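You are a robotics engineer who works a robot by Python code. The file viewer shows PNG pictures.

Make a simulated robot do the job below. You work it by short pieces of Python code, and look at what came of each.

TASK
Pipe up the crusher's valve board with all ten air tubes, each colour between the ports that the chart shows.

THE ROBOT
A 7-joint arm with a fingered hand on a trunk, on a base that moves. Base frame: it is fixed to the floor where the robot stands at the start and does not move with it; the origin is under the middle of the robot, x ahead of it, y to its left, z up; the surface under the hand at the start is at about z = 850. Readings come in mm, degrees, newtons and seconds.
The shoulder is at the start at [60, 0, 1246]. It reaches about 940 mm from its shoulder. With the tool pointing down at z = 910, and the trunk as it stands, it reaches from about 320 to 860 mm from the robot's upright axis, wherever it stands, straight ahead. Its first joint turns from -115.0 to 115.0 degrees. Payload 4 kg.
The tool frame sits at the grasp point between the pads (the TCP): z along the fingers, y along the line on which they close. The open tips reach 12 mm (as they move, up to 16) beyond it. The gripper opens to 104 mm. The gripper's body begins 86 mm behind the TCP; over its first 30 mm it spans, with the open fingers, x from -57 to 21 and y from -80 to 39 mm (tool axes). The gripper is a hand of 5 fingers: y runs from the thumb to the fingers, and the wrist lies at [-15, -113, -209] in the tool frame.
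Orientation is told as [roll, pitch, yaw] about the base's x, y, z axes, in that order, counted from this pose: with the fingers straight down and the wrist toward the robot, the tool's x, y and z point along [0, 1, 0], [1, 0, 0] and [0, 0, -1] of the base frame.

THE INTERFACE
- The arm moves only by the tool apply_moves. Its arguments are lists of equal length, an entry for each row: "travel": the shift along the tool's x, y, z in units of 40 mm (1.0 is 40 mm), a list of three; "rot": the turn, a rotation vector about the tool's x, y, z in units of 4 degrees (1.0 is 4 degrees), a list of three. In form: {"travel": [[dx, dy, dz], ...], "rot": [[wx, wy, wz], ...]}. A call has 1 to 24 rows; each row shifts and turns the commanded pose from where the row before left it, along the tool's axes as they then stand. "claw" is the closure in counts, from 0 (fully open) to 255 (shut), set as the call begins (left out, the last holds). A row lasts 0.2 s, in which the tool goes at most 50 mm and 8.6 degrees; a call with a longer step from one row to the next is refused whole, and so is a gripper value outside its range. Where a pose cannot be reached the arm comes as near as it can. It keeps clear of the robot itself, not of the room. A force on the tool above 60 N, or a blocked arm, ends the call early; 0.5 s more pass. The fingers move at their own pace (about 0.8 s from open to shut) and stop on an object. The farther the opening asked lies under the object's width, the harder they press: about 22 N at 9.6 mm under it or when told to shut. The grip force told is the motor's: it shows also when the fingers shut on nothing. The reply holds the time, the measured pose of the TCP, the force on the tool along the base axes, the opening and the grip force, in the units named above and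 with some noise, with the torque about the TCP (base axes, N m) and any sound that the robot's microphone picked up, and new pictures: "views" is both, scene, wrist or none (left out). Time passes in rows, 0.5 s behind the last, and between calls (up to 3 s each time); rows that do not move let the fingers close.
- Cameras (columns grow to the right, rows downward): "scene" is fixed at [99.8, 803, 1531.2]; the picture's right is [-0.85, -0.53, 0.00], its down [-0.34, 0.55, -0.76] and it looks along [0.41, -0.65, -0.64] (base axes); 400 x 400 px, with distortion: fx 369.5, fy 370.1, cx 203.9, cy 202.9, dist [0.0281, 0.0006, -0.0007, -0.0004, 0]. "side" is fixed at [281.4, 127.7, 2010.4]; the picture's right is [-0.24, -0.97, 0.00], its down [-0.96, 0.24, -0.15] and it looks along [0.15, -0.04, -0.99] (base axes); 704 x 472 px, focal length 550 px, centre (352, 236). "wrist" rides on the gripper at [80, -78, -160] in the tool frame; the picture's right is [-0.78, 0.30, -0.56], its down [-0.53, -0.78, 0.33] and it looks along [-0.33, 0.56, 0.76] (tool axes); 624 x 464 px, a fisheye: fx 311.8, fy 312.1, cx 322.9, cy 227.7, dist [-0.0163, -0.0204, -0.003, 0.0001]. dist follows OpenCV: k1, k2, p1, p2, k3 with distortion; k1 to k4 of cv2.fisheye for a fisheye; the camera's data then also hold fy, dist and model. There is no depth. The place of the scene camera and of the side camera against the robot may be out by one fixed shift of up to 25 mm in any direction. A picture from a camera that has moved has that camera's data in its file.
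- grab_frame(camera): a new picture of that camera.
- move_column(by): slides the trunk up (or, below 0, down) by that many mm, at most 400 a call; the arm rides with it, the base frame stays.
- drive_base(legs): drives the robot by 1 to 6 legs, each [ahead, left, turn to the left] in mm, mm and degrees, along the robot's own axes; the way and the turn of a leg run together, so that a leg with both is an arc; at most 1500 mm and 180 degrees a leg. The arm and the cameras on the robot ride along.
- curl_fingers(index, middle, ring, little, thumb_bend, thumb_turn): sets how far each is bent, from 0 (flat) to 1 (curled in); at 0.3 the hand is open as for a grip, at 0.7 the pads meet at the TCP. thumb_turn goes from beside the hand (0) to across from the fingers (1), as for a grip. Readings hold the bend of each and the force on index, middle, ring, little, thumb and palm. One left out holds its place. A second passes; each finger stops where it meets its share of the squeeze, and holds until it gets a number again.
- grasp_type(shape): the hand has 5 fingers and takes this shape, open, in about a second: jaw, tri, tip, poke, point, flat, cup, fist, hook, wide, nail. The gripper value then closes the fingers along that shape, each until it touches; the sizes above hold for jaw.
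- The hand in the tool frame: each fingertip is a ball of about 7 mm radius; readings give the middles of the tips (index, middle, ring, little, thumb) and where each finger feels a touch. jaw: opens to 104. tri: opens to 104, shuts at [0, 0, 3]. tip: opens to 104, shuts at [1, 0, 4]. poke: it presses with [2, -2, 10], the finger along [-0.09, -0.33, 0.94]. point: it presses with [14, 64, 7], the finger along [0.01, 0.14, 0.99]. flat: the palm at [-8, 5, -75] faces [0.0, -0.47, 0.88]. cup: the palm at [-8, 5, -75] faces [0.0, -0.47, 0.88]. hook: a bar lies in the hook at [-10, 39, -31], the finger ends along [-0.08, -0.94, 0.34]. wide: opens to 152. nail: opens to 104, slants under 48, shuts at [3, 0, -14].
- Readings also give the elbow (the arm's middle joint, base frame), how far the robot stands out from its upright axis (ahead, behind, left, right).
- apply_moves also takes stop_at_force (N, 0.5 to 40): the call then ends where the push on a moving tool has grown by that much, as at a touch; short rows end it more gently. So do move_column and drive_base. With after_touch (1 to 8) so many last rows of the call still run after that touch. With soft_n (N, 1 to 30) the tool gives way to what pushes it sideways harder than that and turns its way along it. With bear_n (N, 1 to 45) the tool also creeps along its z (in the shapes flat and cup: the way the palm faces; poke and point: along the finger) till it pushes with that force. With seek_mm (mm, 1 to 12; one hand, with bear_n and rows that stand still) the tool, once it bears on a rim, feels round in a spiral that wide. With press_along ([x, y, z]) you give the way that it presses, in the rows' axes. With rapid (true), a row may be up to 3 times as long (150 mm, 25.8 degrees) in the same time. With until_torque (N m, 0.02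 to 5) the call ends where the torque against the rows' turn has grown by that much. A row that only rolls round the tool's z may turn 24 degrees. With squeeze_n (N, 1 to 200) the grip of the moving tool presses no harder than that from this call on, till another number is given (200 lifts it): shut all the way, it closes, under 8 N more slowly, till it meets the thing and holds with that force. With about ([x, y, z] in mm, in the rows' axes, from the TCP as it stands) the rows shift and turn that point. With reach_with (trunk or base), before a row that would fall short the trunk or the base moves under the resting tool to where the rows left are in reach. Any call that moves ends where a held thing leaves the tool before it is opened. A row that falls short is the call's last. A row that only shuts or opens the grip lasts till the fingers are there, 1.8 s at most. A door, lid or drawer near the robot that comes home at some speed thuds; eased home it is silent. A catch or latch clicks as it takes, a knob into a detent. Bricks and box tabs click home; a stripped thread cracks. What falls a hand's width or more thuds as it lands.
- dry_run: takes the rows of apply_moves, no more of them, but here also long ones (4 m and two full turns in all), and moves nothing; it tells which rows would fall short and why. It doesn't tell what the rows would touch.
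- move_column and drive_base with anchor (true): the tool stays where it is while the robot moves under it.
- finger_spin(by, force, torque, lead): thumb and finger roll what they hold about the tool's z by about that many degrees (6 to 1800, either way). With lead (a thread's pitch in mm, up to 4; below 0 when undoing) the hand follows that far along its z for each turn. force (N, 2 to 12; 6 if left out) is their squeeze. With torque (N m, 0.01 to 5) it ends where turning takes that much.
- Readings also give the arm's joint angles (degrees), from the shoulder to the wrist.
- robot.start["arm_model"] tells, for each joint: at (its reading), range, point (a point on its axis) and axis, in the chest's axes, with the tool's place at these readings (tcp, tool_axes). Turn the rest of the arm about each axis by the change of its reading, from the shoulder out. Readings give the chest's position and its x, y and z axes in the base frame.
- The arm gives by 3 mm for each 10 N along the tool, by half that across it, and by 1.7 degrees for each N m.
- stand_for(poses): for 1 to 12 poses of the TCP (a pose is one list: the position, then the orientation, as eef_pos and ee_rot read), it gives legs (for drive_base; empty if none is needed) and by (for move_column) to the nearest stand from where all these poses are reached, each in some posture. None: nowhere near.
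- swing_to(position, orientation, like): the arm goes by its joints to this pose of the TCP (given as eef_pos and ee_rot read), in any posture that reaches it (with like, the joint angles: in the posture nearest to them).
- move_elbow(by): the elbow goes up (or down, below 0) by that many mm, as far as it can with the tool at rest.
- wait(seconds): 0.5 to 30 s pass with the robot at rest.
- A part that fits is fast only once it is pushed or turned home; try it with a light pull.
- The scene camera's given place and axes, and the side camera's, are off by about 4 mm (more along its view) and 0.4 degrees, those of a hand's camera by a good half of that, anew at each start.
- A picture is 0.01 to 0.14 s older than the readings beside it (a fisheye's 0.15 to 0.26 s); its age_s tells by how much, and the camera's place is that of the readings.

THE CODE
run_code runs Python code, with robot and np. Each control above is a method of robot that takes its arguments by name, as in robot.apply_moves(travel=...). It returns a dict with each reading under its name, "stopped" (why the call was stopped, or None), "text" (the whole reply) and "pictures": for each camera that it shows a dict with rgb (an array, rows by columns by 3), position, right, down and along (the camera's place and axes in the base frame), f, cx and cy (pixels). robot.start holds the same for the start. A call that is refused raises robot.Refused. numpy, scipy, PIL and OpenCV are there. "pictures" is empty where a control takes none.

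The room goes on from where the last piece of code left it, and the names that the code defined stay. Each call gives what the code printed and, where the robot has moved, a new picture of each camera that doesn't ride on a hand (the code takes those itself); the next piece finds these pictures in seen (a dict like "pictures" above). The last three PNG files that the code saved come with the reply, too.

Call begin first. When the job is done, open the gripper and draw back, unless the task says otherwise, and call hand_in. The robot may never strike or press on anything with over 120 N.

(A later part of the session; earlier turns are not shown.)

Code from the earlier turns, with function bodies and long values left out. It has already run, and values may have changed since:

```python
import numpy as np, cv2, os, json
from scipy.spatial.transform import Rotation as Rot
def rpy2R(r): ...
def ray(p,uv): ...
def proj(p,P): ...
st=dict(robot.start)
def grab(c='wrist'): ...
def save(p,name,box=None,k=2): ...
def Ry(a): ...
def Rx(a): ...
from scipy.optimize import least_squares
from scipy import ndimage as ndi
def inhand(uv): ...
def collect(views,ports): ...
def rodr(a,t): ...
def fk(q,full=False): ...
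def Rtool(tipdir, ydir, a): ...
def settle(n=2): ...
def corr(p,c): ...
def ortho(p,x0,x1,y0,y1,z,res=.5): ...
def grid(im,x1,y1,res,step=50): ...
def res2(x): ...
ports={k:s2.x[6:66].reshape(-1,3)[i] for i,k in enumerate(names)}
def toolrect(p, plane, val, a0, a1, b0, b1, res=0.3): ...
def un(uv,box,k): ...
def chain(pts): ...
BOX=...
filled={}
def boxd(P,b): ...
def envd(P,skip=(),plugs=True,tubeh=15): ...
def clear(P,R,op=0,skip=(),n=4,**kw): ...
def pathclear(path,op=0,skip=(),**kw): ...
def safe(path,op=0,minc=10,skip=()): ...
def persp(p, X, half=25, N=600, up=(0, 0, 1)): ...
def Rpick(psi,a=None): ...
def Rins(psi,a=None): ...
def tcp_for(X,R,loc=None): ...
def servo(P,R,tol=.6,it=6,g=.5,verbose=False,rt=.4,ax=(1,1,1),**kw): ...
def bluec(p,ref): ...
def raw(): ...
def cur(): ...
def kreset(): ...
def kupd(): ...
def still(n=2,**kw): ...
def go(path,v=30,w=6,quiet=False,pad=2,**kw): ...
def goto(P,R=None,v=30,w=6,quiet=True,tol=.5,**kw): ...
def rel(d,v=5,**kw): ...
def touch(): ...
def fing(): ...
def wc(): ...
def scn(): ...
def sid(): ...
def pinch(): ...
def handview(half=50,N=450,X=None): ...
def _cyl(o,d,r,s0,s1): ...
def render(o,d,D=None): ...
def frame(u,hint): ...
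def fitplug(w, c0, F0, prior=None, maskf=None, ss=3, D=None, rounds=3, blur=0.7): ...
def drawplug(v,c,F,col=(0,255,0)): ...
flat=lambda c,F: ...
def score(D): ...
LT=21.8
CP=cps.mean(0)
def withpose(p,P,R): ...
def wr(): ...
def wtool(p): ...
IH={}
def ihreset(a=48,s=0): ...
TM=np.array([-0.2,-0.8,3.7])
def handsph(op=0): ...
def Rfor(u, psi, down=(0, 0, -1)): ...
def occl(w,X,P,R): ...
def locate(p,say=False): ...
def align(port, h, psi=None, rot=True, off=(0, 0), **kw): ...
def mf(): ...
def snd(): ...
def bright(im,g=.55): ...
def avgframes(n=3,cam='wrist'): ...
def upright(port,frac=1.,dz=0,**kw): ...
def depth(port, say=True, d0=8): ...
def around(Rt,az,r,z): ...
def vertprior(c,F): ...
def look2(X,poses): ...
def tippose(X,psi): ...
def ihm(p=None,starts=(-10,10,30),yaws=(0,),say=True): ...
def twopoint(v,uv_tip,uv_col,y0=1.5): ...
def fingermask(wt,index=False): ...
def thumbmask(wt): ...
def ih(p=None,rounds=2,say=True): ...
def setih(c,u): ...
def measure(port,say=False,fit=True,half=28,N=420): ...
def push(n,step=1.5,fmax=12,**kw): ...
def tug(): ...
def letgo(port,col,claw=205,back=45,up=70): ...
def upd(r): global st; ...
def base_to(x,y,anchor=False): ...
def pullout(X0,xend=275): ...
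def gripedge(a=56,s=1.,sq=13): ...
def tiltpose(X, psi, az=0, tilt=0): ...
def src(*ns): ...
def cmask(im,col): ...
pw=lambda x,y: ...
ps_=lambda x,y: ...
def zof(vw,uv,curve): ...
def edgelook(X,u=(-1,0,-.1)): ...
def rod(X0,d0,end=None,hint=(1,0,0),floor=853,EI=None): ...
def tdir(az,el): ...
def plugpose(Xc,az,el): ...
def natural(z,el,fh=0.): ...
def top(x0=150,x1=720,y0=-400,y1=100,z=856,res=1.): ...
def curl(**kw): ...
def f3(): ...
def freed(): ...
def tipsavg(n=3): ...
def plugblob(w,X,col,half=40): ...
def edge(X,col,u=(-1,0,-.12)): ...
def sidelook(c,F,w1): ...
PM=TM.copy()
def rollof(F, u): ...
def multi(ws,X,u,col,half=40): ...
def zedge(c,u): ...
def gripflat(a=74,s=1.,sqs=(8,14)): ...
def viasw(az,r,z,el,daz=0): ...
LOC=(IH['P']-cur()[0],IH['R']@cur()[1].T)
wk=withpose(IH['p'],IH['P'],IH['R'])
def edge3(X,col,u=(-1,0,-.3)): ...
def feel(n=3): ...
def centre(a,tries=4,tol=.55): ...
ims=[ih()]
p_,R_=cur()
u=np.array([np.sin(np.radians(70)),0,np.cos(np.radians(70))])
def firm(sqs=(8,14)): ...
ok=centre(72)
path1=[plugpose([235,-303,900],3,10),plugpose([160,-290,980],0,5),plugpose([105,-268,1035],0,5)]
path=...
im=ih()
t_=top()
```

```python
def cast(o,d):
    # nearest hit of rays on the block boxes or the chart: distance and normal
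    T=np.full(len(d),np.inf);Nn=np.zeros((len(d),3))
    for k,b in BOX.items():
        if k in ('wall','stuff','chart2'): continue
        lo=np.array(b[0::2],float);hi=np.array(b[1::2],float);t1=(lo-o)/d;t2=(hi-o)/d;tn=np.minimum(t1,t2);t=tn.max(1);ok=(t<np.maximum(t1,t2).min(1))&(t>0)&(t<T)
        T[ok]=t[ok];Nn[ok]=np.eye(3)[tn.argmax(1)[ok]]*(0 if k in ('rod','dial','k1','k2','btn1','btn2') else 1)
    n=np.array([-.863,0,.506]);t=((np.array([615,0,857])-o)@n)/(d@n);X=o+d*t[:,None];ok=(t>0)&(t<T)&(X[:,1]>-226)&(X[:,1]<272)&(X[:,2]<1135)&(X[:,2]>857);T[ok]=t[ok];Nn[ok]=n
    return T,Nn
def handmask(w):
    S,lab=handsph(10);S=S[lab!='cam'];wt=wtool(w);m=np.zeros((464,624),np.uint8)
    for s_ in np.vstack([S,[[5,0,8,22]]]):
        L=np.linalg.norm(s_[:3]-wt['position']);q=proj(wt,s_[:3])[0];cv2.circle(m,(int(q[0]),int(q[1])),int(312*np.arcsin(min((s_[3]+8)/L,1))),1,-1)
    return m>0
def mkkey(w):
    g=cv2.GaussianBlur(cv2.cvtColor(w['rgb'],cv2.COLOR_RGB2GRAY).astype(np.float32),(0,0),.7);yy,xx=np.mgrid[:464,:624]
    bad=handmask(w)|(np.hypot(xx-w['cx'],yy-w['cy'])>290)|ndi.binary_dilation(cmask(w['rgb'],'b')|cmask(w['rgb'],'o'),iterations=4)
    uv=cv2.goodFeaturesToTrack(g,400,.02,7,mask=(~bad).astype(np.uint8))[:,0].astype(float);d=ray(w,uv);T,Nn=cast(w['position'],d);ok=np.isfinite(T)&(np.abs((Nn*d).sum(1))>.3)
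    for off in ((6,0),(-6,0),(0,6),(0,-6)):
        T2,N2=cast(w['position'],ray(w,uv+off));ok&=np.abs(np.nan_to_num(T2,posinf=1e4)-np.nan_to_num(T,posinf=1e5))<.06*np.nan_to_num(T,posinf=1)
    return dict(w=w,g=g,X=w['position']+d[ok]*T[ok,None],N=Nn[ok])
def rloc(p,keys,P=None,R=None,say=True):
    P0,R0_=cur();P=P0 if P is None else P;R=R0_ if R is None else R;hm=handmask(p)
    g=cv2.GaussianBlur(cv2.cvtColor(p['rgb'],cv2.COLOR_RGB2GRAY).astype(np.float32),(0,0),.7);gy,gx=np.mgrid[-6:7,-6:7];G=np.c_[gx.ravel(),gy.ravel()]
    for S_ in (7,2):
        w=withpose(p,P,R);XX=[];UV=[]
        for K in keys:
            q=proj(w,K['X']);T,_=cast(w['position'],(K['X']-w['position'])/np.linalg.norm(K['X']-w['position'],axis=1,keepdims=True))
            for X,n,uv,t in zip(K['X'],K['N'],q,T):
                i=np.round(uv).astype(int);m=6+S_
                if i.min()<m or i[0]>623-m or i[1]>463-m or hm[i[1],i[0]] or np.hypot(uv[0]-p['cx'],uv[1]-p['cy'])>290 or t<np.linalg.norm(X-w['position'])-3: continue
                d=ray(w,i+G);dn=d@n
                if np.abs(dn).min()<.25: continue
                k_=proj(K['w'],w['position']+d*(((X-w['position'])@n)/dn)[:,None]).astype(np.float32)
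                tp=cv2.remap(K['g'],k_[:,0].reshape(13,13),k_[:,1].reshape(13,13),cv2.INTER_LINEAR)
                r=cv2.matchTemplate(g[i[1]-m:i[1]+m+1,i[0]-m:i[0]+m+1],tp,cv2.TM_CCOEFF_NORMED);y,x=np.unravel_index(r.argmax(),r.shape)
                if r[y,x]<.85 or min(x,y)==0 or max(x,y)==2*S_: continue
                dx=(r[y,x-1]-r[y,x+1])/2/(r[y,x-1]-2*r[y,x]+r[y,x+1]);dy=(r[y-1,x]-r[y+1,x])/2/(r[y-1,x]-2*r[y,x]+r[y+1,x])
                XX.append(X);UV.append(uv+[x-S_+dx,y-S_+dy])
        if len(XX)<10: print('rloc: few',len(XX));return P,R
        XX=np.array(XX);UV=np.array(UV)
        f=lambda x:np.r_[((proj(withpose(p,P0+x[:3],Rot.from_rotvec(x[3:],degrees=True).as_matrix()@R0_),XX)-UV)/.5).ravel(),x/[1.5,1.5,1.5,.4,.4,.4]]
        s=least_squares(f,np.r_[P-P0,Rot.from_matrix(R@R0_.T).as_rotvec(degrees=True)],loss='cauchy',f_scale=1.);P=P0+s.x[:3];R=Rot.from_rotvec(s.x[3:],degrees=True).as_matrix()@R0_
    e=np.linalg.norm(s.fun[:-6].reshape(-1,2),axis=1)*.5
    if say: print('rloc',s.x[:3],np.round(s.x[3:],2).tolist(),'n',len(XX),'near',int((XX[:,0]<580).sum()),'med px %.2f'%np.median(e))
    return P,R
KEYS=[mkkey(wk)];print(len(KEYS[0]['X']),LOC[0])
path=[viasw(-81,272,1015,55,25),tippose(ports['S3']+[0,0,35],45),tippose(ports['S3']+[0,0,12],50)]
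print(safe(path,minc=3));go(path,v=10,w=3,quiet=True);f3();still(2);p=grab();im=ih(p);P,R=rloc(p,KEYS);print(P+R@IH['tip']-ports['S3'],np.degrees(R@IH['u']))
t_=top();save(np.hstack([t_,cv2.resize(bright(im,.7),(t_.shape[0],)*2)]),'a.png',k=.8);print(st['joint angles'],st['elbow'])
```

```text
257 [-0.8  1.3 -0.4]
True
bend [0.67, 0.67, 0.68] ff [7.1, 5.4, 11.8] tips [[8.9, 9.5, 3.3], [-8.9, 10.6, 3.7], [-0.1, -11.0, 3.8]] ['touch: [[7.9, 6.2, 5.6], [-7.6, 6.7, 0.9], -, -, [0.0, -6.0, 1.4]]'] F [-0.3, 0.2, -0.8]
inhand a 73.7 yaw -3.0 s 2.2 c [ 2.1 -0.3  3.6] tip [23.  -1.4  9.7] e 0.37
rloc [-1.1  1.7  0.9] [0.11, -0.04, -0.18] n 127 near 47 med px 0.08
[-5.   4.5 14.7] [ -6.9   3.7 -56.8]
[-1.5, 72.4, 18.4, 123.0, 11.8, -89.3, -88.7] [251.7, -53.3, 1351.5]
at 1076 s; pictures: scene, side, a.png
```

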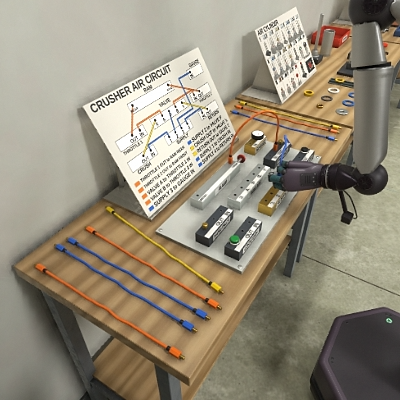

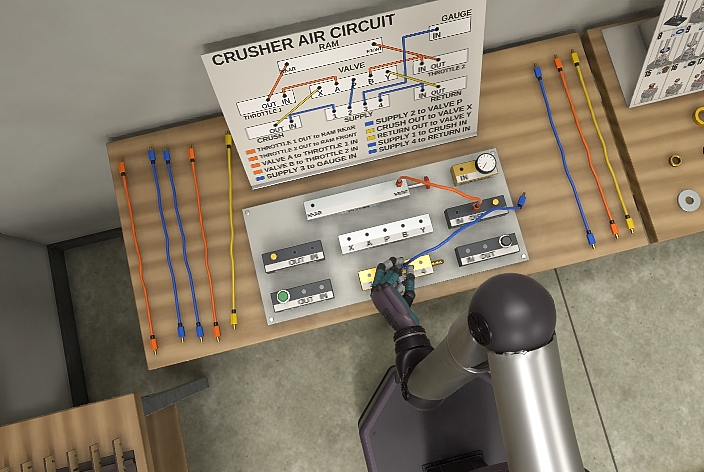

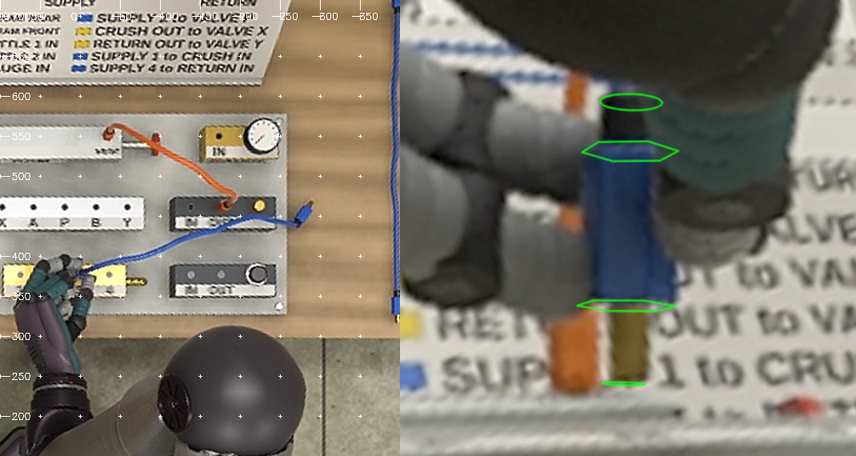

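```python
def ih2(p,a0=None,sa=2.,say=False,rounds=2,zcut=None,W=None):
    wt=wtool(p);m0=fingermask(wt,False);mk=m0
    def pr(c,F):
        u=F[:,2];n=np.cross([0,1,0],u);n/=np.linalg.norm(n);o=[((c-PM)@n-IH.get('n0',0))/.35]
        if a0 is not None: o.append((np.degrees(np.arctan2(u[0],u[2]))-a0)/sa*2)
        return np.array(o)
    c,F,e=fitplug(wt,IH['c'],IH['F'],prior=pr,maskf=mk,rounds=rounds)
    u=F[:,2];IH.update(c=c,F=F,e=e,p=p,u=u,tip=c+u*LT,a=np.degrees(np.arctan2(u[0],u[2])),yaw=np.degrees(np.arcsin(u[1])),s=(c-PM)@u)
def meas(port,a0=None,sa=1.,fit=True,half=26,N=390,keys=None,say=False):
    p=avgframes(2)
    if fit: ih2(p,a0,sa)
    P,R=rloc(p,keys or KEYS,say=say);tip=P+R@IH['tip'];u=R@IH['u'];IH.update(P=P,R=R,err=tip-ports[port],uw=u,p=p)
    print('a %.1f yaw %.1f s %.1f e %.2f | tip-port %s tilt %s F %s'%(IH['a'],IH['yaw'],IH['s'],IH['e'],IH['err'],np.degrees(u[:2]),mf()))
    w=withpose(p,P,R);X=ports[port];v=persp(w,X+[0,0,max(IH['err'][2],-6)+14],half,N);IH['v']=dict(v);im=drawplug(v,P+R@IH['c'],R@IH['F'])
    t=np.linspace(0,2*np.pi,24);cv2.polylines(im,[np.round(proj(v,X+3.5*np.c_[np.cos(t),np.sin(t),0*t])*16).astype(np.int32)],True,(255,255,0),1,cv2.LINE_AA,4)
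    return bright(im,.7)
ims=[meas('S3',69)];align('S3',5);still(1);ims.append(meas('S3',69));align('S3',2);still(1);ims.append(meas('S3',69));save(np.hstack(ims),'a.png',k=1)
```

```text
a 69.5 yaw -1.2 s 2.0 e 0.42 | tip-port [-3.3  4.  14.7] tilt [-2.5  2.5] F [-0.1  0.1  0. ]
a 69.2 yaw -2.2 s 2.1 e 0.46 | tip-port [-0.  -1.1  4.7] tilt [-0.4 -1. ] F [ 0.  -0.3 -0.2]
a 69.1 yaw -2.4 s 1.9 e 0.37 | tip-port [ 0.9 -0.3  2.4] tilt [ 0.1 -0.2] F [-0.1  0.6  0. ]
at 1078 s; pictures: scene, side, a.png
```

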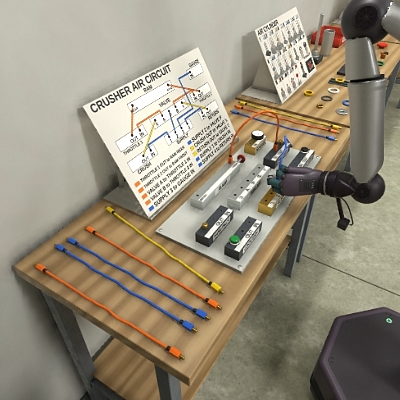

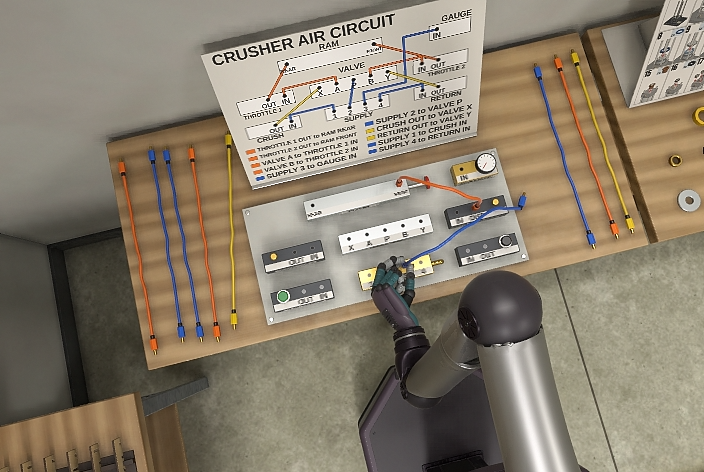

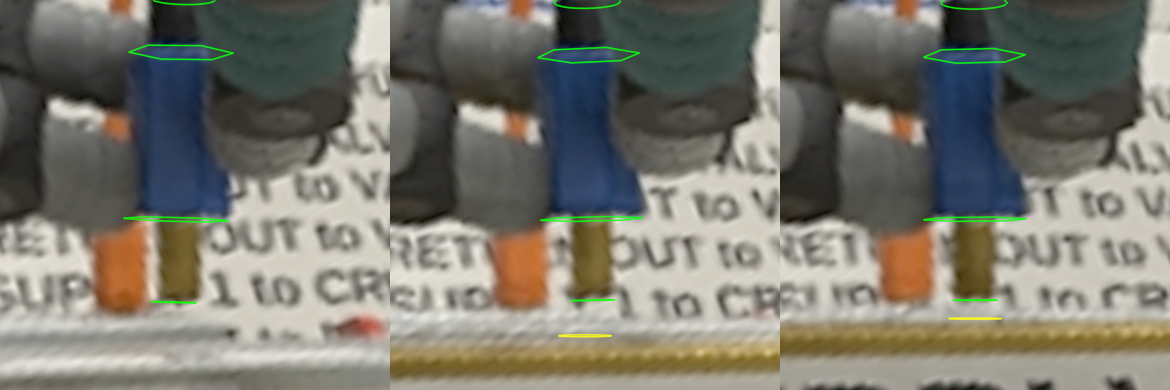

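```python
align('S3',1.2,rot=False);still(1);ims=[meas('S3',69,fit=False)]
for i in range(4):
    rel([0,0,-1.5],v=1.5,quiet=True,pad=3);ims.append(meas('S3',69,fit=False))
    if mf()[2]>4.5: break
f3();save(np.hstack(ims[-3:]),'a.png',k=1)
```

```text
a 69.1 yaw -2.4 s 1.9 e 0.37 | tip-port [-0.3  0.4  0.5] tilt [ 0.1 -0.2] F [ 0.7 -0.5  0.1]
a 69.1 yaw -2.4 s 1.9 e 0.37 | tip-port [-0.2  0.7 -0.1] tilt [ 0.1 -0.2] F [ 0.1  0.  -0.2]
a 69.1 yaw -2.4 s 1.9 e 0.37 | tip-port [-1.   0.7 -1.6] tilt [ 0.1 -0.2] F [-0.1  0.3  1. ]
a 69.1 yaw -2.4 s 1.9 e 0.37 | tip-port [-1.3  0.9 -3.1] tilt [ 0.1 -0.2] F [0.1 0.6 2.7]
a 69.1 yaw -2.4 s 1.9 e 0.37 | tip-port [-1.1  1.4 -3.9] tilt [ 0.2 -0.2] F [0.  0.1 3.8]
bend [0.68, 0.67, 0.68] ff [7.2, 5.4, 11.7] tips [[8.9, 9.5, 3.3], [-8.9, 10.6, 3.7], [-1.3, -10.8, 2.2]] ['touch: [[8.5, 5.8, 4.5], [-7.9, 6.4, 0.1], -, -, [0.7, -6.3, 1.8]]'] F [0.2, 1.2, 3.3]
at 1083 s; pictures: scene, side, a.png
```

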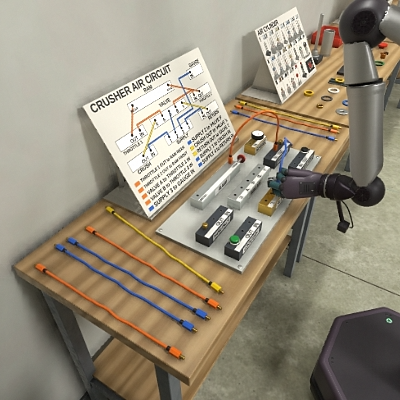

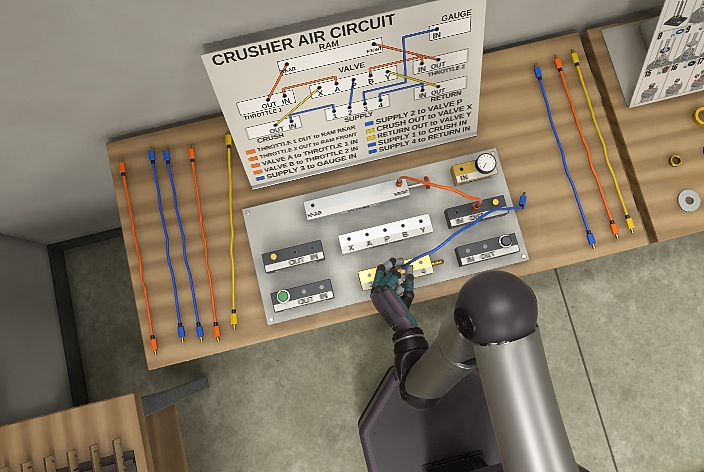

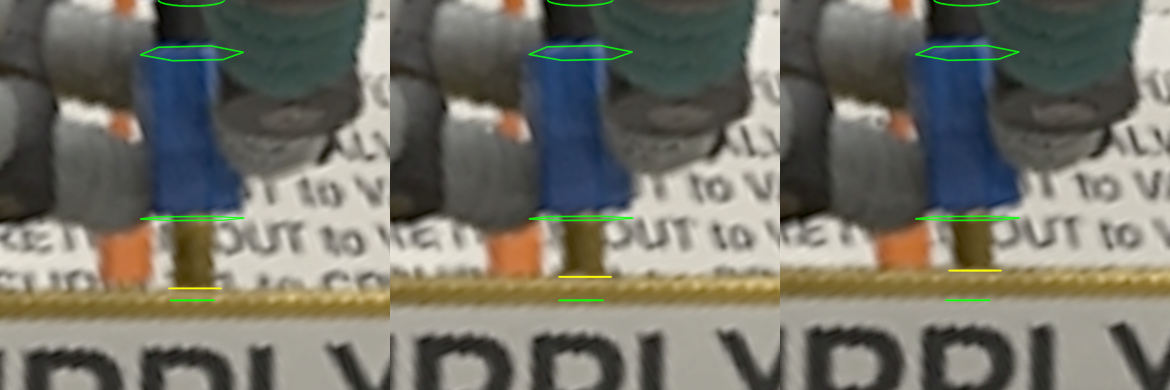

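```python
ims=[]
for i in range(7):
    e=IH['err'];rel([-.4*e[0],-.4*e[1],-1.7],v=2,quiet=True,pad=3);h=snd();ims.append(meas('S3',69,fit=False));print([st['finger forces'][j] for j in (0,1,4)],h)
    if h or mf()[2]>12.5: break
f3();save(np.hstack(ims[-3:]),'a.png',k=1)
```

```text
a 69.1 yaw -2.4 s 1.9 e 0.37 | tip-port [-0.9  1.  -5.2] tilt [ 0.2 -0.2] F [0.1 0.8 4.5]
[7.8, 5.5, 11.8] []
a 69.1 yaw -2.4 s 1.9 e 0.37 | tip-port [-0.1  1.  -6.6] tilt [ 0.3 -0.2] F [-0.5  1.   7.9]
[7.7, 6.3, 12.8] []
a 69.1 yaw -2.4 s 1.9 e 0.37 | tip-port [-0.   0.8 -7.2] tilt [ 0.4 -0.2] F [-0.7  1.3 10.2]
[8.0, 6.1, 12.8] []
a 69.1 yaw -2.4 s 1.9 e 0.37 | tip-port [-0.4  0.5 -8.6] tilt [ 0.4 -0.2] F [-0.9  1.1 11.8]
[9.1, 5.9, 12.2] []
a 69.1 yaw -2.4 s 1.9 e 0.37 | tip-port [ 0.4  0.6 -8.6] tilt [ 0.7 -0.1] F [ 0.2  1.3 16.8]
[16.2, 5.3, 13.2] []
bend [0.68, 0.68, 0.67] ff [16.2, 5.3, 13.2] tips [[8.9, 10.2, 3.2], [-8.6, 9.4, 3.4], [-0.8, -10.8, 2.9]] ['touch: [[11.1, 7.4, 8.4], [-8.5, 7.0, -0.4], -, -, [-0.2, -6.4, 1.5]]'] F [0.3, 1.5, 17.1]
at 1087 s; pictures: scene, side, a.png
```

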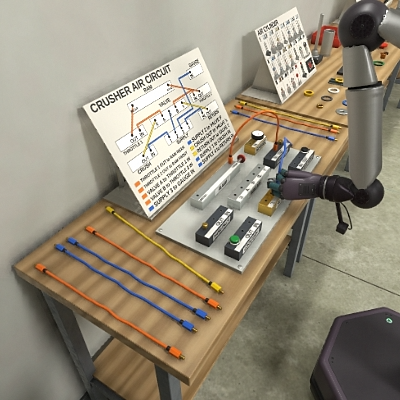

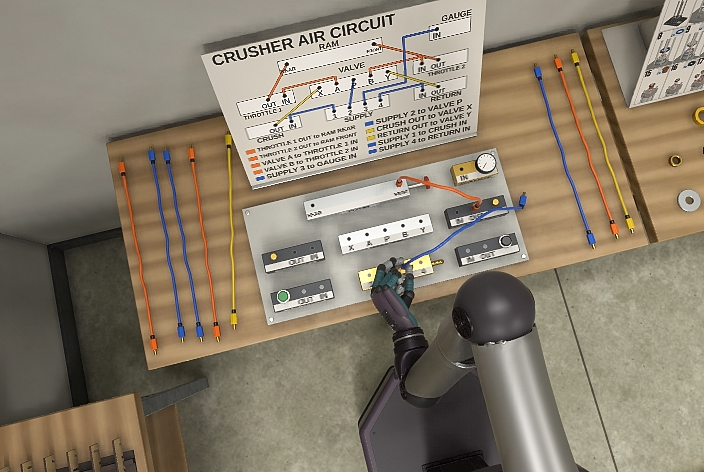

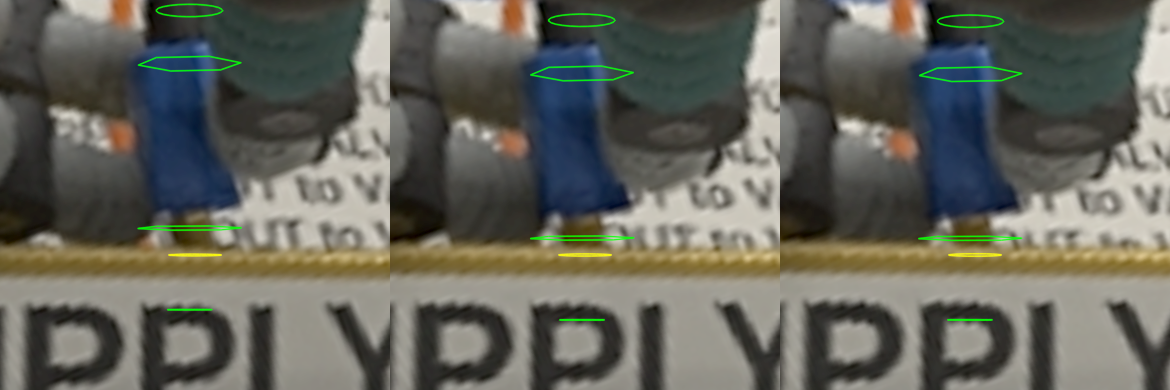

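```python
def unload(f=1.5):
    for i in range(10):
        F_=mf()
        if F_[2]<f: break
        rel([0,0,min(3,max(1,F_[2]*.35))],v=3,quiet=True,pad=3)
    print('unloaded',mf())
def standing(port,d0=7,say=True):
    p=avgframes(2);P,R=rloc(p,KEYS,say=False) if (cur()[0]+cur()[1]@CP)[2]<955 else locate(p);w=withpose(p,P,R);X=ports[port];wt=wtool(p)
    def pr(c,F):
        u=F[:,2];m=c+u*(X[2]-c[2])/u[2];return np.r_[(m-X)[:2]/.2,u[:2]/.05]
    q=proj(w,X)[0];dn=proj(w,X-[0,0,5])[0]-q;dn/=np.linalg.norm(dn)
    c,F,e=fitplug(w,X+[0,0,LT-d0],frame([0,0,-1],R@IH['F'][:,0]),prior=pr,rounds=3,maskf=lambda xx,yy:((xx-q[0])*dn[0]+(yy-q[1])*dn[1])>-1)
    dd=X[2]-(c+F[:,2]*LT)[2];IH.update(P=P,R=R,sc=c,sF=F,p=p)
    if say: print(port,'depth %.1f'%dd,'tilt',np.degrees(F[:2,2]),'e %.2f'%e)
    return dd,bright(drawplug(persp(w,X+[0,0,16],28,390),c,F),.7)
unload();still(4,claw=208,squeeze_n=12);IH['held']=False;f3()
dd,im=standing('S3',6);ims=[im]
off=cur()[0]-IH['P'];R=Rins(50,42);P=tcp_for(IH['sc']-IH['sF'][:,2]*8,R,TM)+off
rel([0,0,6],v=3,quiet=True);print(safe([(P,R)],op=6,minc=3));go([(P,R)],v=3,w=4,quiet=True,stop_at_force=4);goto(P,R);f3();dd,im=standing('S3',dd);ims.append(im)
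print(IH['R'].T@(IH['sc']-IH['sF'][:,2]*8-IH['P'])-TM)
save(np.hstack(ims),'a.png',k=1)
```

```text
unloaded [-1.8  2.4  0.6]
bend [0.63, 0.62, 0.62] ff [0.0, 0.1, 0.1] tips [[7.9, 17.2, 3.8], [-8.7, 17.0, 3.9], [-0.8, -18.0, 3.6]] [] F [1.1, -0.1, 0.6]
S3 depth 6.1 tilt [-1.7  2.8] e 0.58
True
bend [0.63, 0.62, 0.62] ff [0.0, 0.0, 0.0] tips [[7.9, 17.2, 3.8], [-8.7, 17.0, 3.9], [-0.8, -18.0, 3.6]] [] F [1.1, 0.7, 0.1]
S3 depth 6.6 tilt [-4.1  4.5] e 0.36
[-0.1  0.1  2.3]
at 1096 s; pictures: scene, side, a.png
```

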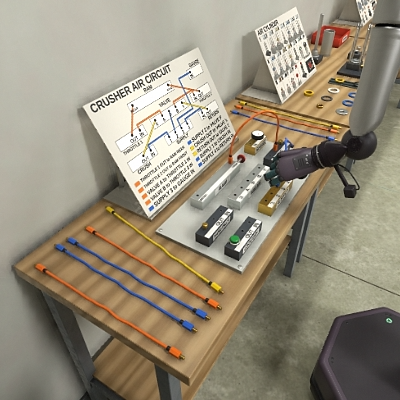

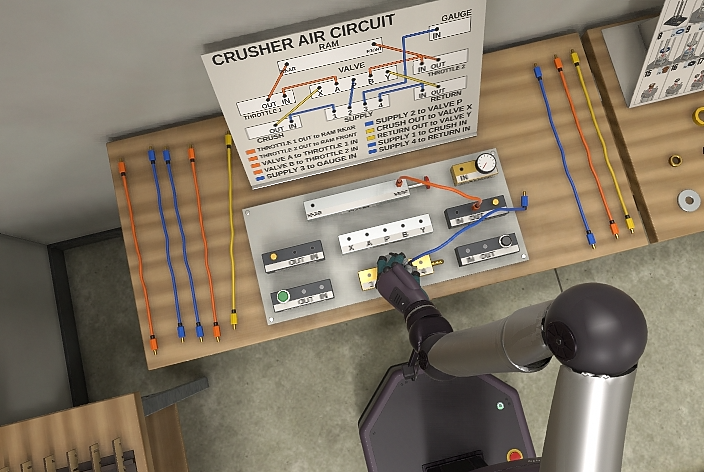

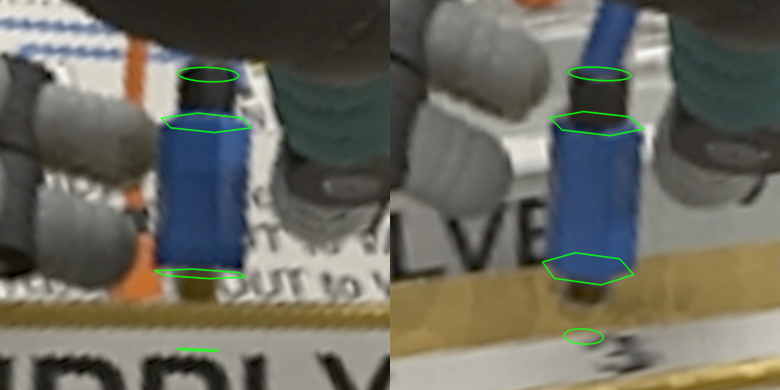

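```python
p_,R_=cur();goto(p_+R_@[0,0,1.5],R_,v=1,tol=.4)
still(7,claw=255,squeeze_n=3);print(feel());still(4,claw=255,squeeze_n=12);f3();still(3,claw=255,squeeze_n=20);f3();IH['held']=True
if min(st['finger forces'][0],st['finger forces'][1])>3:
    ok=push(7,step=1.8,fmax=17);f3()
dd,im=standing('S3',10);save(im,'a.png',k=1)
```

```text
(array([[-0.5, -5.3, -0.2],
       [ 5.3, -2.4, -0.2],
       [-0.4,  5.2, -1.2]]), array([2.4, 1.4, 3.3]))
bend [0.67, 0.7, 0.67] ff [5.4, 3.3, 7.7] tips [[9.8, 9.7, 3.6], [-8.7, 5.5, 4.1], [-0.1, -11.9, 4.3]] ['touch: [[8.4, 4.5, 4.4], [-5.2, 3.0, 3.1], -, -, [-0.2, -5.7, 2.3]]'] F [1.1, 0.6, 0.4]
bend [0.66, 0.71, 0.68] ff [10.3, 7.8, 12.6] tips [[8.5, 11.8, 4.4], [-9.1, 3.1, 4.2], [0.1, -10.2, 2.9]] ['touch: [[7.8, 6.0, 4.3], [-5.1, 2.8, 2.0], -, -, [0.9, -5.1, 2.7]]'] F [0.6, 1.4, 1.9]
1.8 [-0.1  0.6  6.1] [12.8, 11.5, 18.4]  | 3.6 [-0.7 -0.7 10.2] [13.7, 12.8, 20.2]  | 5.4 [-0.4 -0.7 14.9] [13.9, 15.6, 21.2]  | 7.2 [-0.8  0.3 16.1] [14.5, 16.3, 21.3]  | >> ['heard: snap']
9.0 [-0.7 -0.4 12.2] [14.1, 13.4, 20.8] ['heard: snap'] | 
bend [0.66, 0.73, 0.68] ff [14.1, 13.4, 20.8] tips [[9.1, 9.4, 4.9], [-8.1, -2.0, 0.3], [-0.9, -9.3, 4.0]] ['touch: [[7.2, 6.1, 4.1], [-1.9, -1.4, 2.4], -, -, [-0.1, -5.6, 1.8]]'] F [-0.8, -1.0, 11.4]
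S3 depth 11.8 tilt [-6.3 -3.1] e 0.21
at 1106 s; pictures: scene, side, a.png
```

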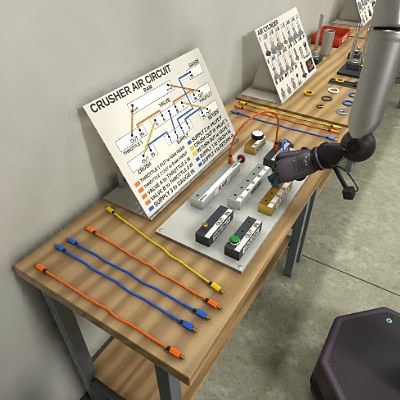

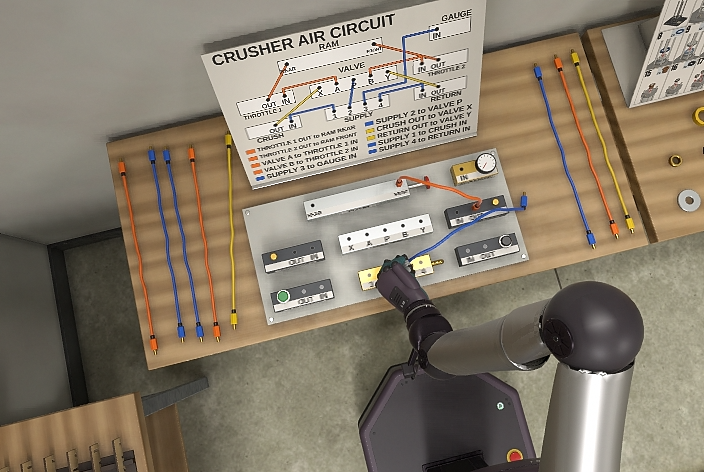

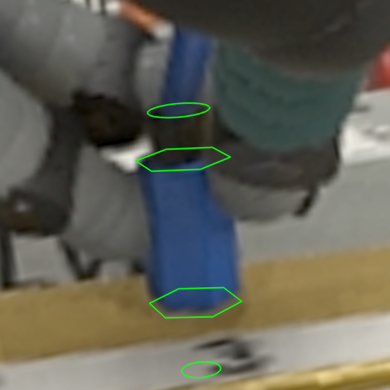

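```python
tug();f3()
still(4,claw=225,squeeze_n=20);f3();still(3,claw=205);f3();IH['held']=False;filled['S3']='b'
dd,im=standing('S3',10.5)
if st['fingertips'][1][1]>13:
    p_,R_=cur();d=R_[:,0]*[1,1,0];d/=np.linalg.norm(d)
    go([(p_+d*15+[0,0,10],R_),(p_+d*55+[0,0,50],R_)],v=10,quiet=True,stop_at_force=4);print(mf())
    dd,im2=standing('S3',10.5);im=np.hstack([im,im2])
save(im,'a.png',k=1)
```

```text
pull [6.4, 0.1, 0.0, -0.5, -2.3, -1.1, -4.9] []
bend [0.62, 0.73, 0.7] ff [12.9, 0.0, 20.9] tips [[15.3, 9.2, 5.2], [-8.3, -4.1, 1.7], [0.4, -6.6, 2.5]] ['touch: [[12.2, 5.6, 6.6], -, -, -, [0.6, -2.1, 3.3]]'] F [1.9, -0.5, -2.4]
bend [0.65, 0.65, 0.65] ff [0.1, 0.0, 0.1] tips [[9.0, 13.2, 3.9], [-6.9, 14.2, 4.7], [0.5, -14.1, 2.9]] [] F [0.1, 0.2, 0.3]
bend [0.62, 0.62, 0.63] ff [0.0, 0.0, 0.0] tips [[9.0, 16.7, 4.8], [-7.8, 18.3, 4.6], [0.1, -18.0, 2.5]] [] F [0.4, 0.6, 0.0]
S3 depth 10.2 tilt [-4.7  1.4] e 0.22
[-0.1 -0.1  0.1]
S3 depth 10.0 tilt [-3.   0.9] e 0.26
at 1122 s; pictures: scene, side, a.png
```

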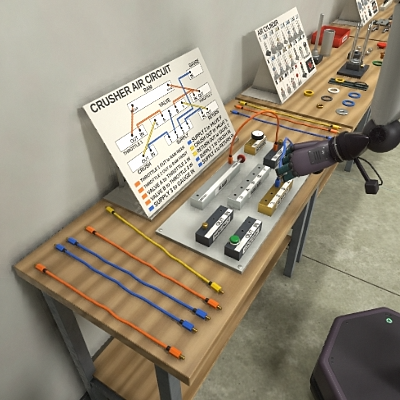

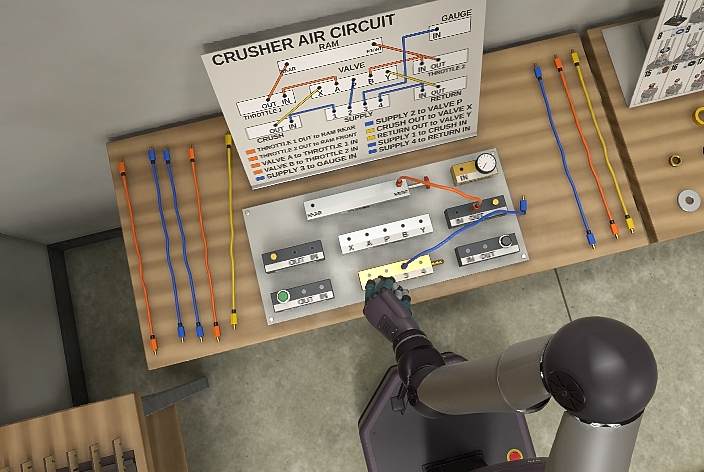

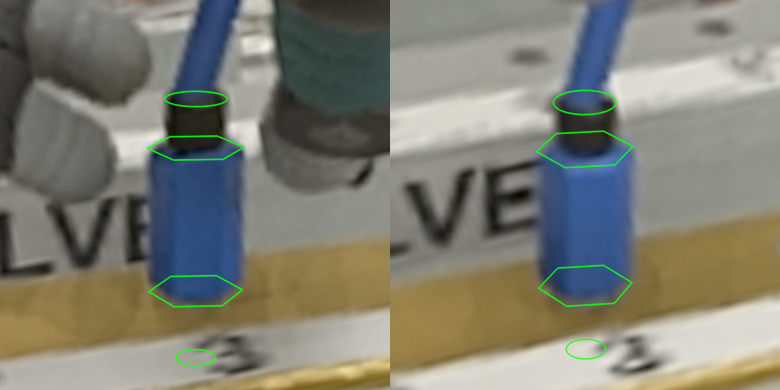

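```python
def curve3(X0,views,col,iters=3,fix0=True):
    # pull a rough 3D curve onto the coloured line seen in several views
    X=np.array(X0,float);pts=[]
    for v in views:
        m=cmask(v['rgb'],col);yy,xx=np.nonzero(m);pts.append(np.c_[xx,yy].astype(float))
    for rad in (22,12,7)[:iters]:
        rows=[];T=np.gradient(X,axis=0);T/=np.linalg.norm(T,axis=1,keepdims=True);n=len(X)
        A_=[];b_=[]
        for v,Q in zip(views,pts):
            for i in range(1,n):
                q=proj(v,X[i])[0];t=proj(v,X[i]+T[i])[0]-q;L=np.linalg.norm(X[i]-v['position']);px=v['f']/L
                if np.linalg.norm(t)<.3*px: continue
                t/=np.linalg.norm(t);nn=np.array([-t[1],t[0]]);D=Q-q;al=D@t;ac=D@nn;k=(np.abs(al)<max(4*px,1))&(np.abs(ac)<rad*px)
                if k.sum()<2: continue
                a0=ac[k][np.argmin(np.abs(ac[k]))];o=ac[k][np.abs(ac[k]-a0)<7*px].mean()
                J=np.array([(proj(v,X[i]+e)[0]-q)@nn for e in np.eye(3)])/px;r=np.zeros(3*n);r[3*i:3*i+3]=J;A_.append(r/2);b_.append(o/px/2)
        D2=np.kron(np.diff(np.eye(n),2,axis=0),np.eye(3))/2.5;I_=np.eye(3*n)/40;I_[:3]*=400
        dx=np.linalg.lstsq(np.vstack(A_+[D2,I_]),np.r_[b_,np.zeros(len(D2)+3*n)],rcond=None)[0];X=X+dx.reshape(n,3)
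    return X
def overlay(v,Xs,Xc,half=190,N=560,up=(0,0,1)):
    q=persp(v,Xc,half,N,up=up);im=q['rgb'].copy()
    for X in Xs:
        for u_ in proj(q,X): cv2.circle(im,(int(u_[0]),int(u_[1])),2,(0,255,0),-1)
    return im
R=rpy2R([0,0,20]);path=[([300,40,1020],rpy2R([-20,0,35])),([340,-40,1040],R)];print(safe(path,op=10));go(path,quiet=True,claw=170)
Xr=rod(ports['S3']+[0,0,29],[0,-.04,1],[432,-277,856])[0];s=sid();c_=scn();w=wr()
Xc=curve3(Xr,[s,c_,w],'b');print(Xc[::2])
save(np.hstack([overlay(s,[Xc],[400,-120,920],up=(1,0,0),N=450),overlay(c_,[Xc],[400,-120,920],N=450),overlay(w,[Xc],[400,-120,920],N=450)]),'a.png',k=1)
```

```text
True
[[ 374.2    5.   920.8]
 [ 382.7  -19.9  958.8]
 [ 394.   -69.4  970.2]
 [ 411.9 -117.7  964.4]
 [ 423.7 -161.9  947.6]
 [ 433.2 -200.3  923.4]
 [ 429.9 -235.8  893.2]
 [ 432.  -271.3  864.4]]
at 1125 s; pictures: scene, side, a.png
```

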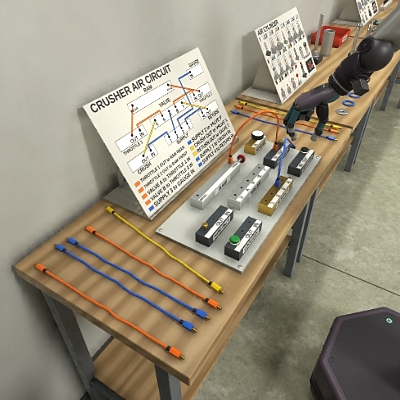

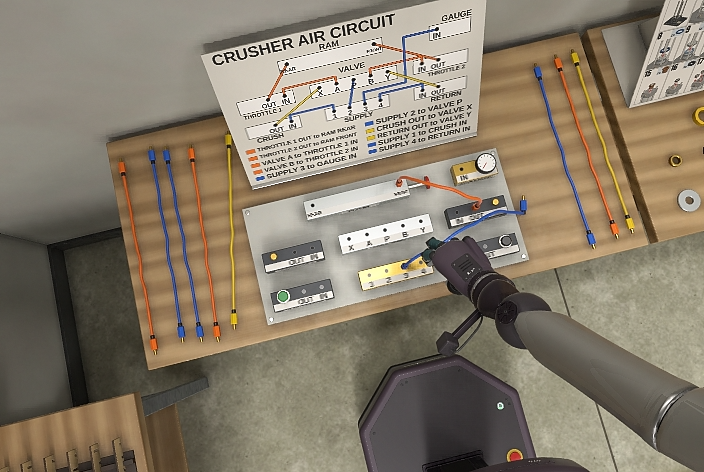

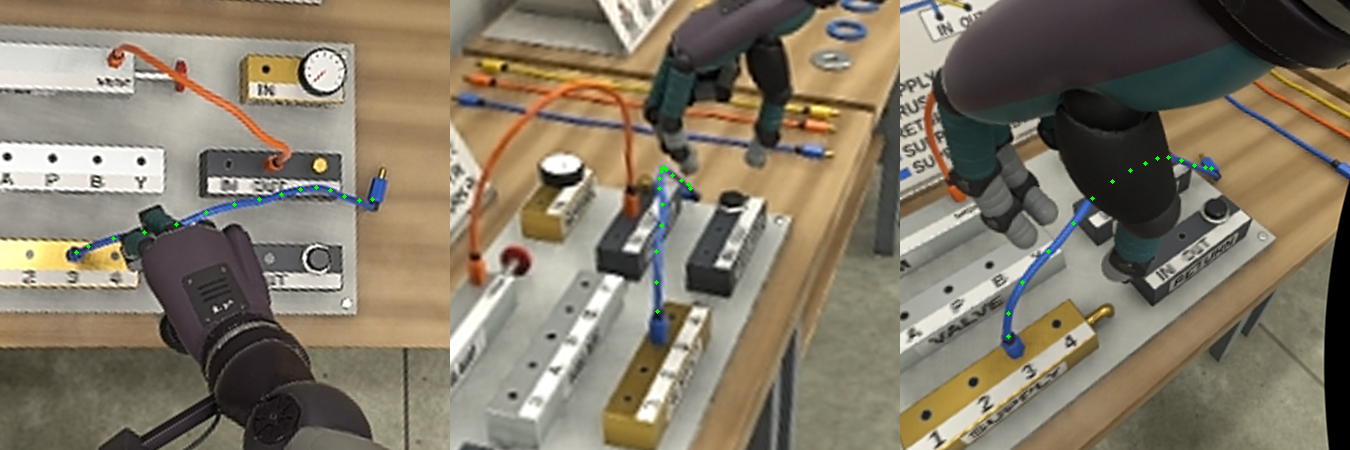

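```python
def hookswing(port,Xh,az1,rl=105,zl=1055,psi0=None,rend=125,zend=955):
    Rt=ports[port];az0=np.degrees(np.arctan2(Xh[1]-Rt[1],Xh[0]-Rt[0]));psi0=az0+90 if psi0 is None else psi0
    R=rpy2R([0,0,psi0]);P=tcp_for(np.array(Xh)-[0,0,13],R,TM)
    n=int(abs(az1-az0)/25)+1;sw=[(around(Rt,a_,rl,zl),rpy2R([0,0,psi0+a_-az0])) for a_ in np.linspace(az0,az1,n+1)]
    end=[(around(Rt,az1,rend,zend),sw[-1][1])];pre=[(P+[0,0,60],R),(P,R)]
    if not safe(pre+sw+end,op=25,minc=5): return False
    go(pre[:1],quiet=True,claw=170,squeeze_n=3);r=go(pre[1:],v=10,quiet=True,stop_at_force=3)
    if r['stopped']: return False
    still(9,claw=246);f3()
    r=go(sw[:1],v=10,quiet=True,stop_at_force=4)
    HS.update(sw=sw[1:],end=end);return not r['stopped']
HS={}
print(hookswing('S3',[405,-100,967],-155));f3()
save(np.hstack([persp(scn(),[400,-120,970],190,500)['rgb'],persp(sid(),[400,-120,970],190,500,up=(1,0,0))['rgb']]),'a.png',k=1)
```

```text
bend [0.68, 0.69, 0.69] ff [0.0, 0.0, 0.1] tips [[8.7, 9.1, 3.8], [-7.3, 9.2, 3.8], [0.4, -9.0, 3.4]] [] F [-0.5, 0.6, 0.3]
True
bend [0.68, 0.69, 0.68] ff [0.0, 0.0, 0.1] tips [[7.8, 8.8, 3.3], [-7.3, 9.2, 3.8], [0.0, -10.6, 3.4]] [] F [0.8, -0.4, 0.0]
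at 1137 s; pictures: scene, side, a.png
```

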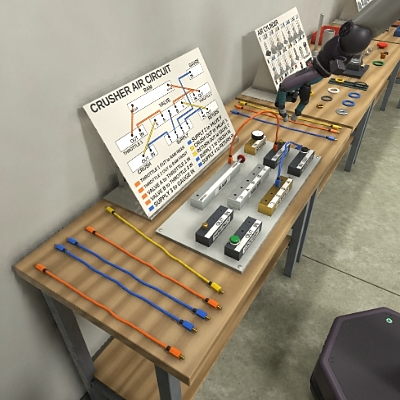

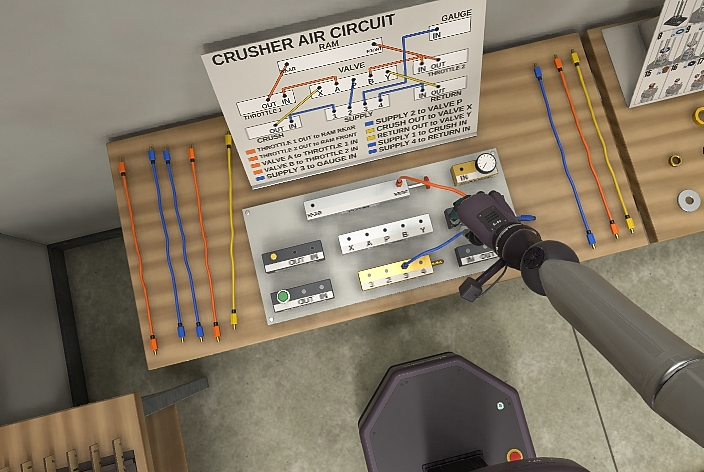

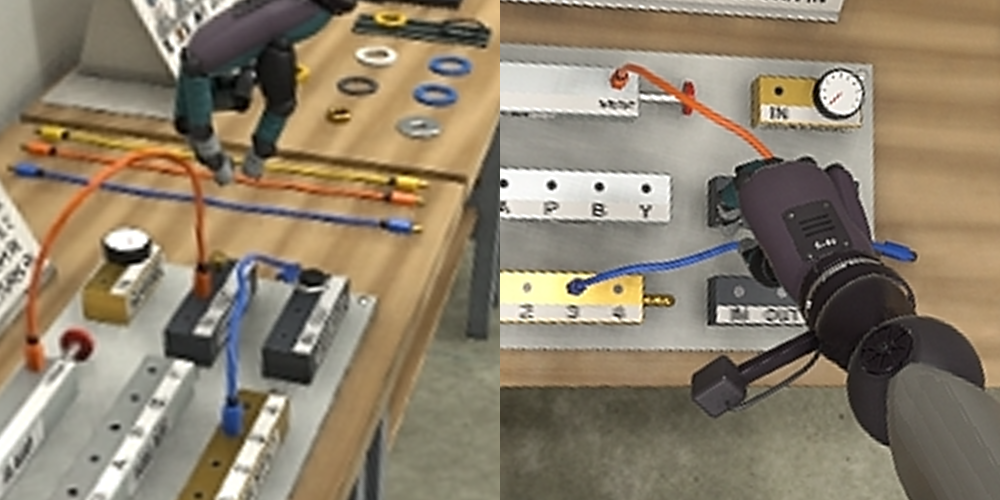

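```python
goto([340,-40,1050],rpy2R([0,0,20]),v=20);still(2,claw=170)
s=sid();c_=scn();w=wr();Xc=curve3(rod(ports['S3']+[0,0,29],[0,-.04,1],[410,-272,856])[0],[s,c_,w],'b');print(Xc[::2])
def hookswing(port,Xh,az1,rl=105,zl=1055,psi0=None,rend=125,zend=955):
    Rt=ports[port];az0=np.degrees(np.arctan2(Xh[1]-Rt[1],Xh[0]-Rt[0]));psi0=az0+90 if psi0 is None else psi0
    R=rpy2R([0,0,psi0]);P=tcp_for(np.array(Xh)-[0,0,14],R,TM)
    n=int(abs(az1-az0)/25)+1;sw=[(around(Rt,a_,rl,zl),rpy2R([0,0,psi0+a_-az0])) for a_ in np.linspace(az0,az1,n+1)]
    end=[(around(Rt,az1,rend,zend),sw[-1][1])];pre=[(P+[0,0,60],R),(P,R)]
    if not safe(pre+sw+end,op=25,minc=5): return False
    go(pre[:1],quiet=True,claw=170,squeeze_n=3);r=go(pre[1:],v=10,quiet=True,stop_at_force=3)
    if r['stopped']: return False
    still(10,claw=255,squeeze_n=3);f3()
    r=go(sw[:1],v=10,quiet=True,stop_at_force=4)
    HS.update(sw=sw[1:],end=end);return not r['stopped']
print(hookswing('S3',Xc[5],-155,rl=100,zl=1040));f3()
def two(X,half=190,N=480): return np.hstack([persp(scn(),X,half,N)['rgb'],persp(sid(),X,half,N,up=(1,0,0))['rgb']])
save(two([400,-120,970]),'a.png',k=1)
```

```text
[[ 374.2    5.   920.8]
 [ 382.7  -21.6  952.4]
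 [ 391.7  -70.5  961.5]
 [ 405.6 -119.   955.1]
 [ 413.7 -162.9  938.3]
 [ 420.9 -201.9  916.3]
 [ 418.1 -239.1  891.3]
 [ 413.8 -272.1  860. ]]
bend [0.71, 0.71, 0.71] ff [0.0, 0.1, 0.1] tips [[7.8, 3.8, 4.4], [-9.0, 3.9, 2.5], [0.6, -6.2, 1.7]] [] F [0.2, 0.4, 0.3]
t 1149.1 pos [399.4, -91.9, 981.4] rot [0.0, 0.1, 13.9] F [0.0, 2.4, -2.9] T [-0.07, 0.0, -0.02] w 0.1 ff [0.0, 0.0, 0.0, 0.0, 0.0, 0.0] stop stopped in row 5: the force on the tool changed by as much as was asked; the commanded pose now lies on the row's line, as far along as the tool got ["joints allow a turn about the tool's z of: [360.0, -190.0]", "stopped in row 5: the force on the tool changed by as much as was asked; the commanded pose now lies on the row's line, as far along as the tool got"]
False
bend [0.69, 0.71, 0.71] ff [0.0, 0.0, 0.0] tips [[9.4, 2.8, 3.3], [-9.2, 1.9, 4.6], [0.0, -6.6, 3.0]] [] F [0.0, 2.4, -2.9]
at 1149 s; pictures: scene, side, a.png
```

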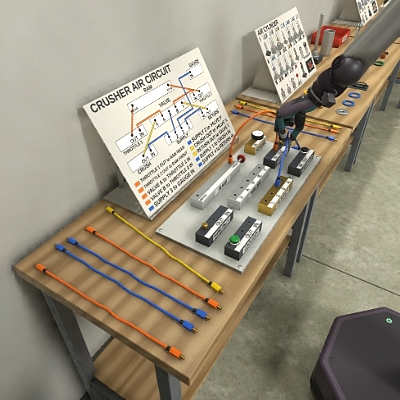

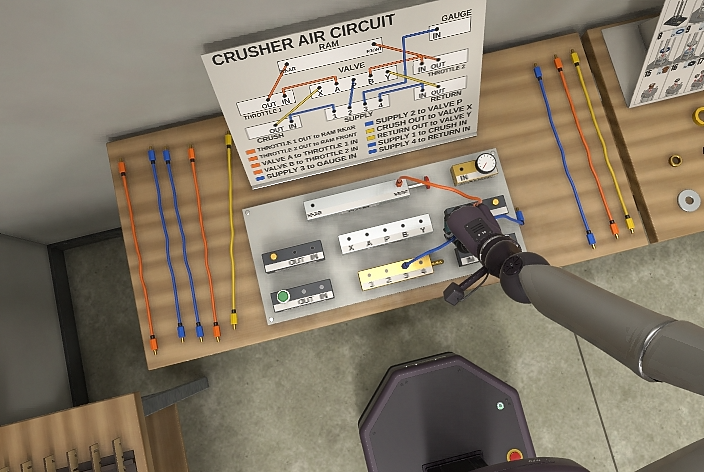

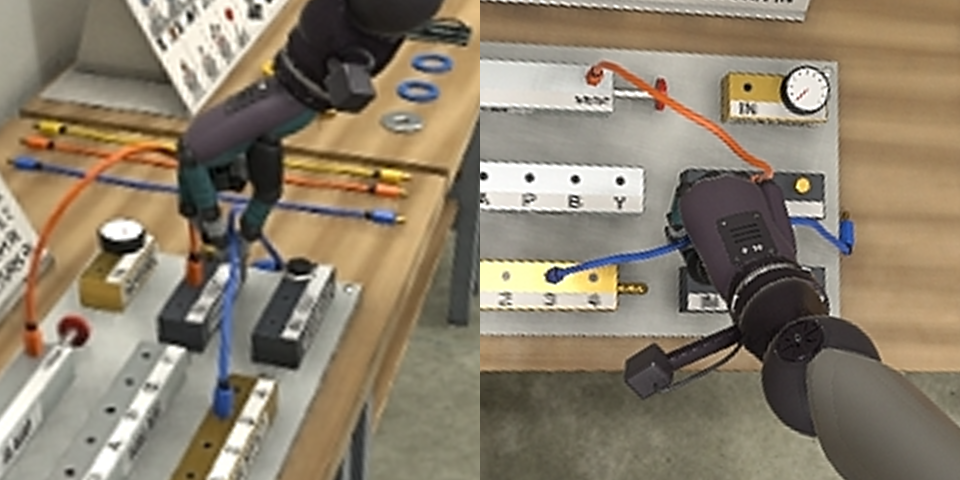

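```python
Rt=ports['S3']
def swing(Rt,az0,az1,r,z,dpsi=90,pitch=0,step=20):
    n=int(abs(az1-az0)/step)+1;return [(around(Rt,a_,r,z),rpy2R([pitch,0,a_+dpsi])) for a_ in np.linspace(az0,az1,n+1)]
path=swing(Rt,-76,-110,70,998,pitch=15)
print(safe(path,op=0,minc=5));go(path,v=8,w=3,quiet=True,stop_at_force=4);f3()
save(two([370,-120,930]),'a.png',k=1)
```

```text
True
bend [0.7, 0.71, 0.71] ff [0.1, 0.0, 0.0] tips [[9.4, 2.8, 3.3], [-9.2, 1.9, 4.6], [0.0, -6.6, 3.0]] [] F [-0.2, 0.2, -1.5]
at 1154 s; pictures: scene, side, a.png
```

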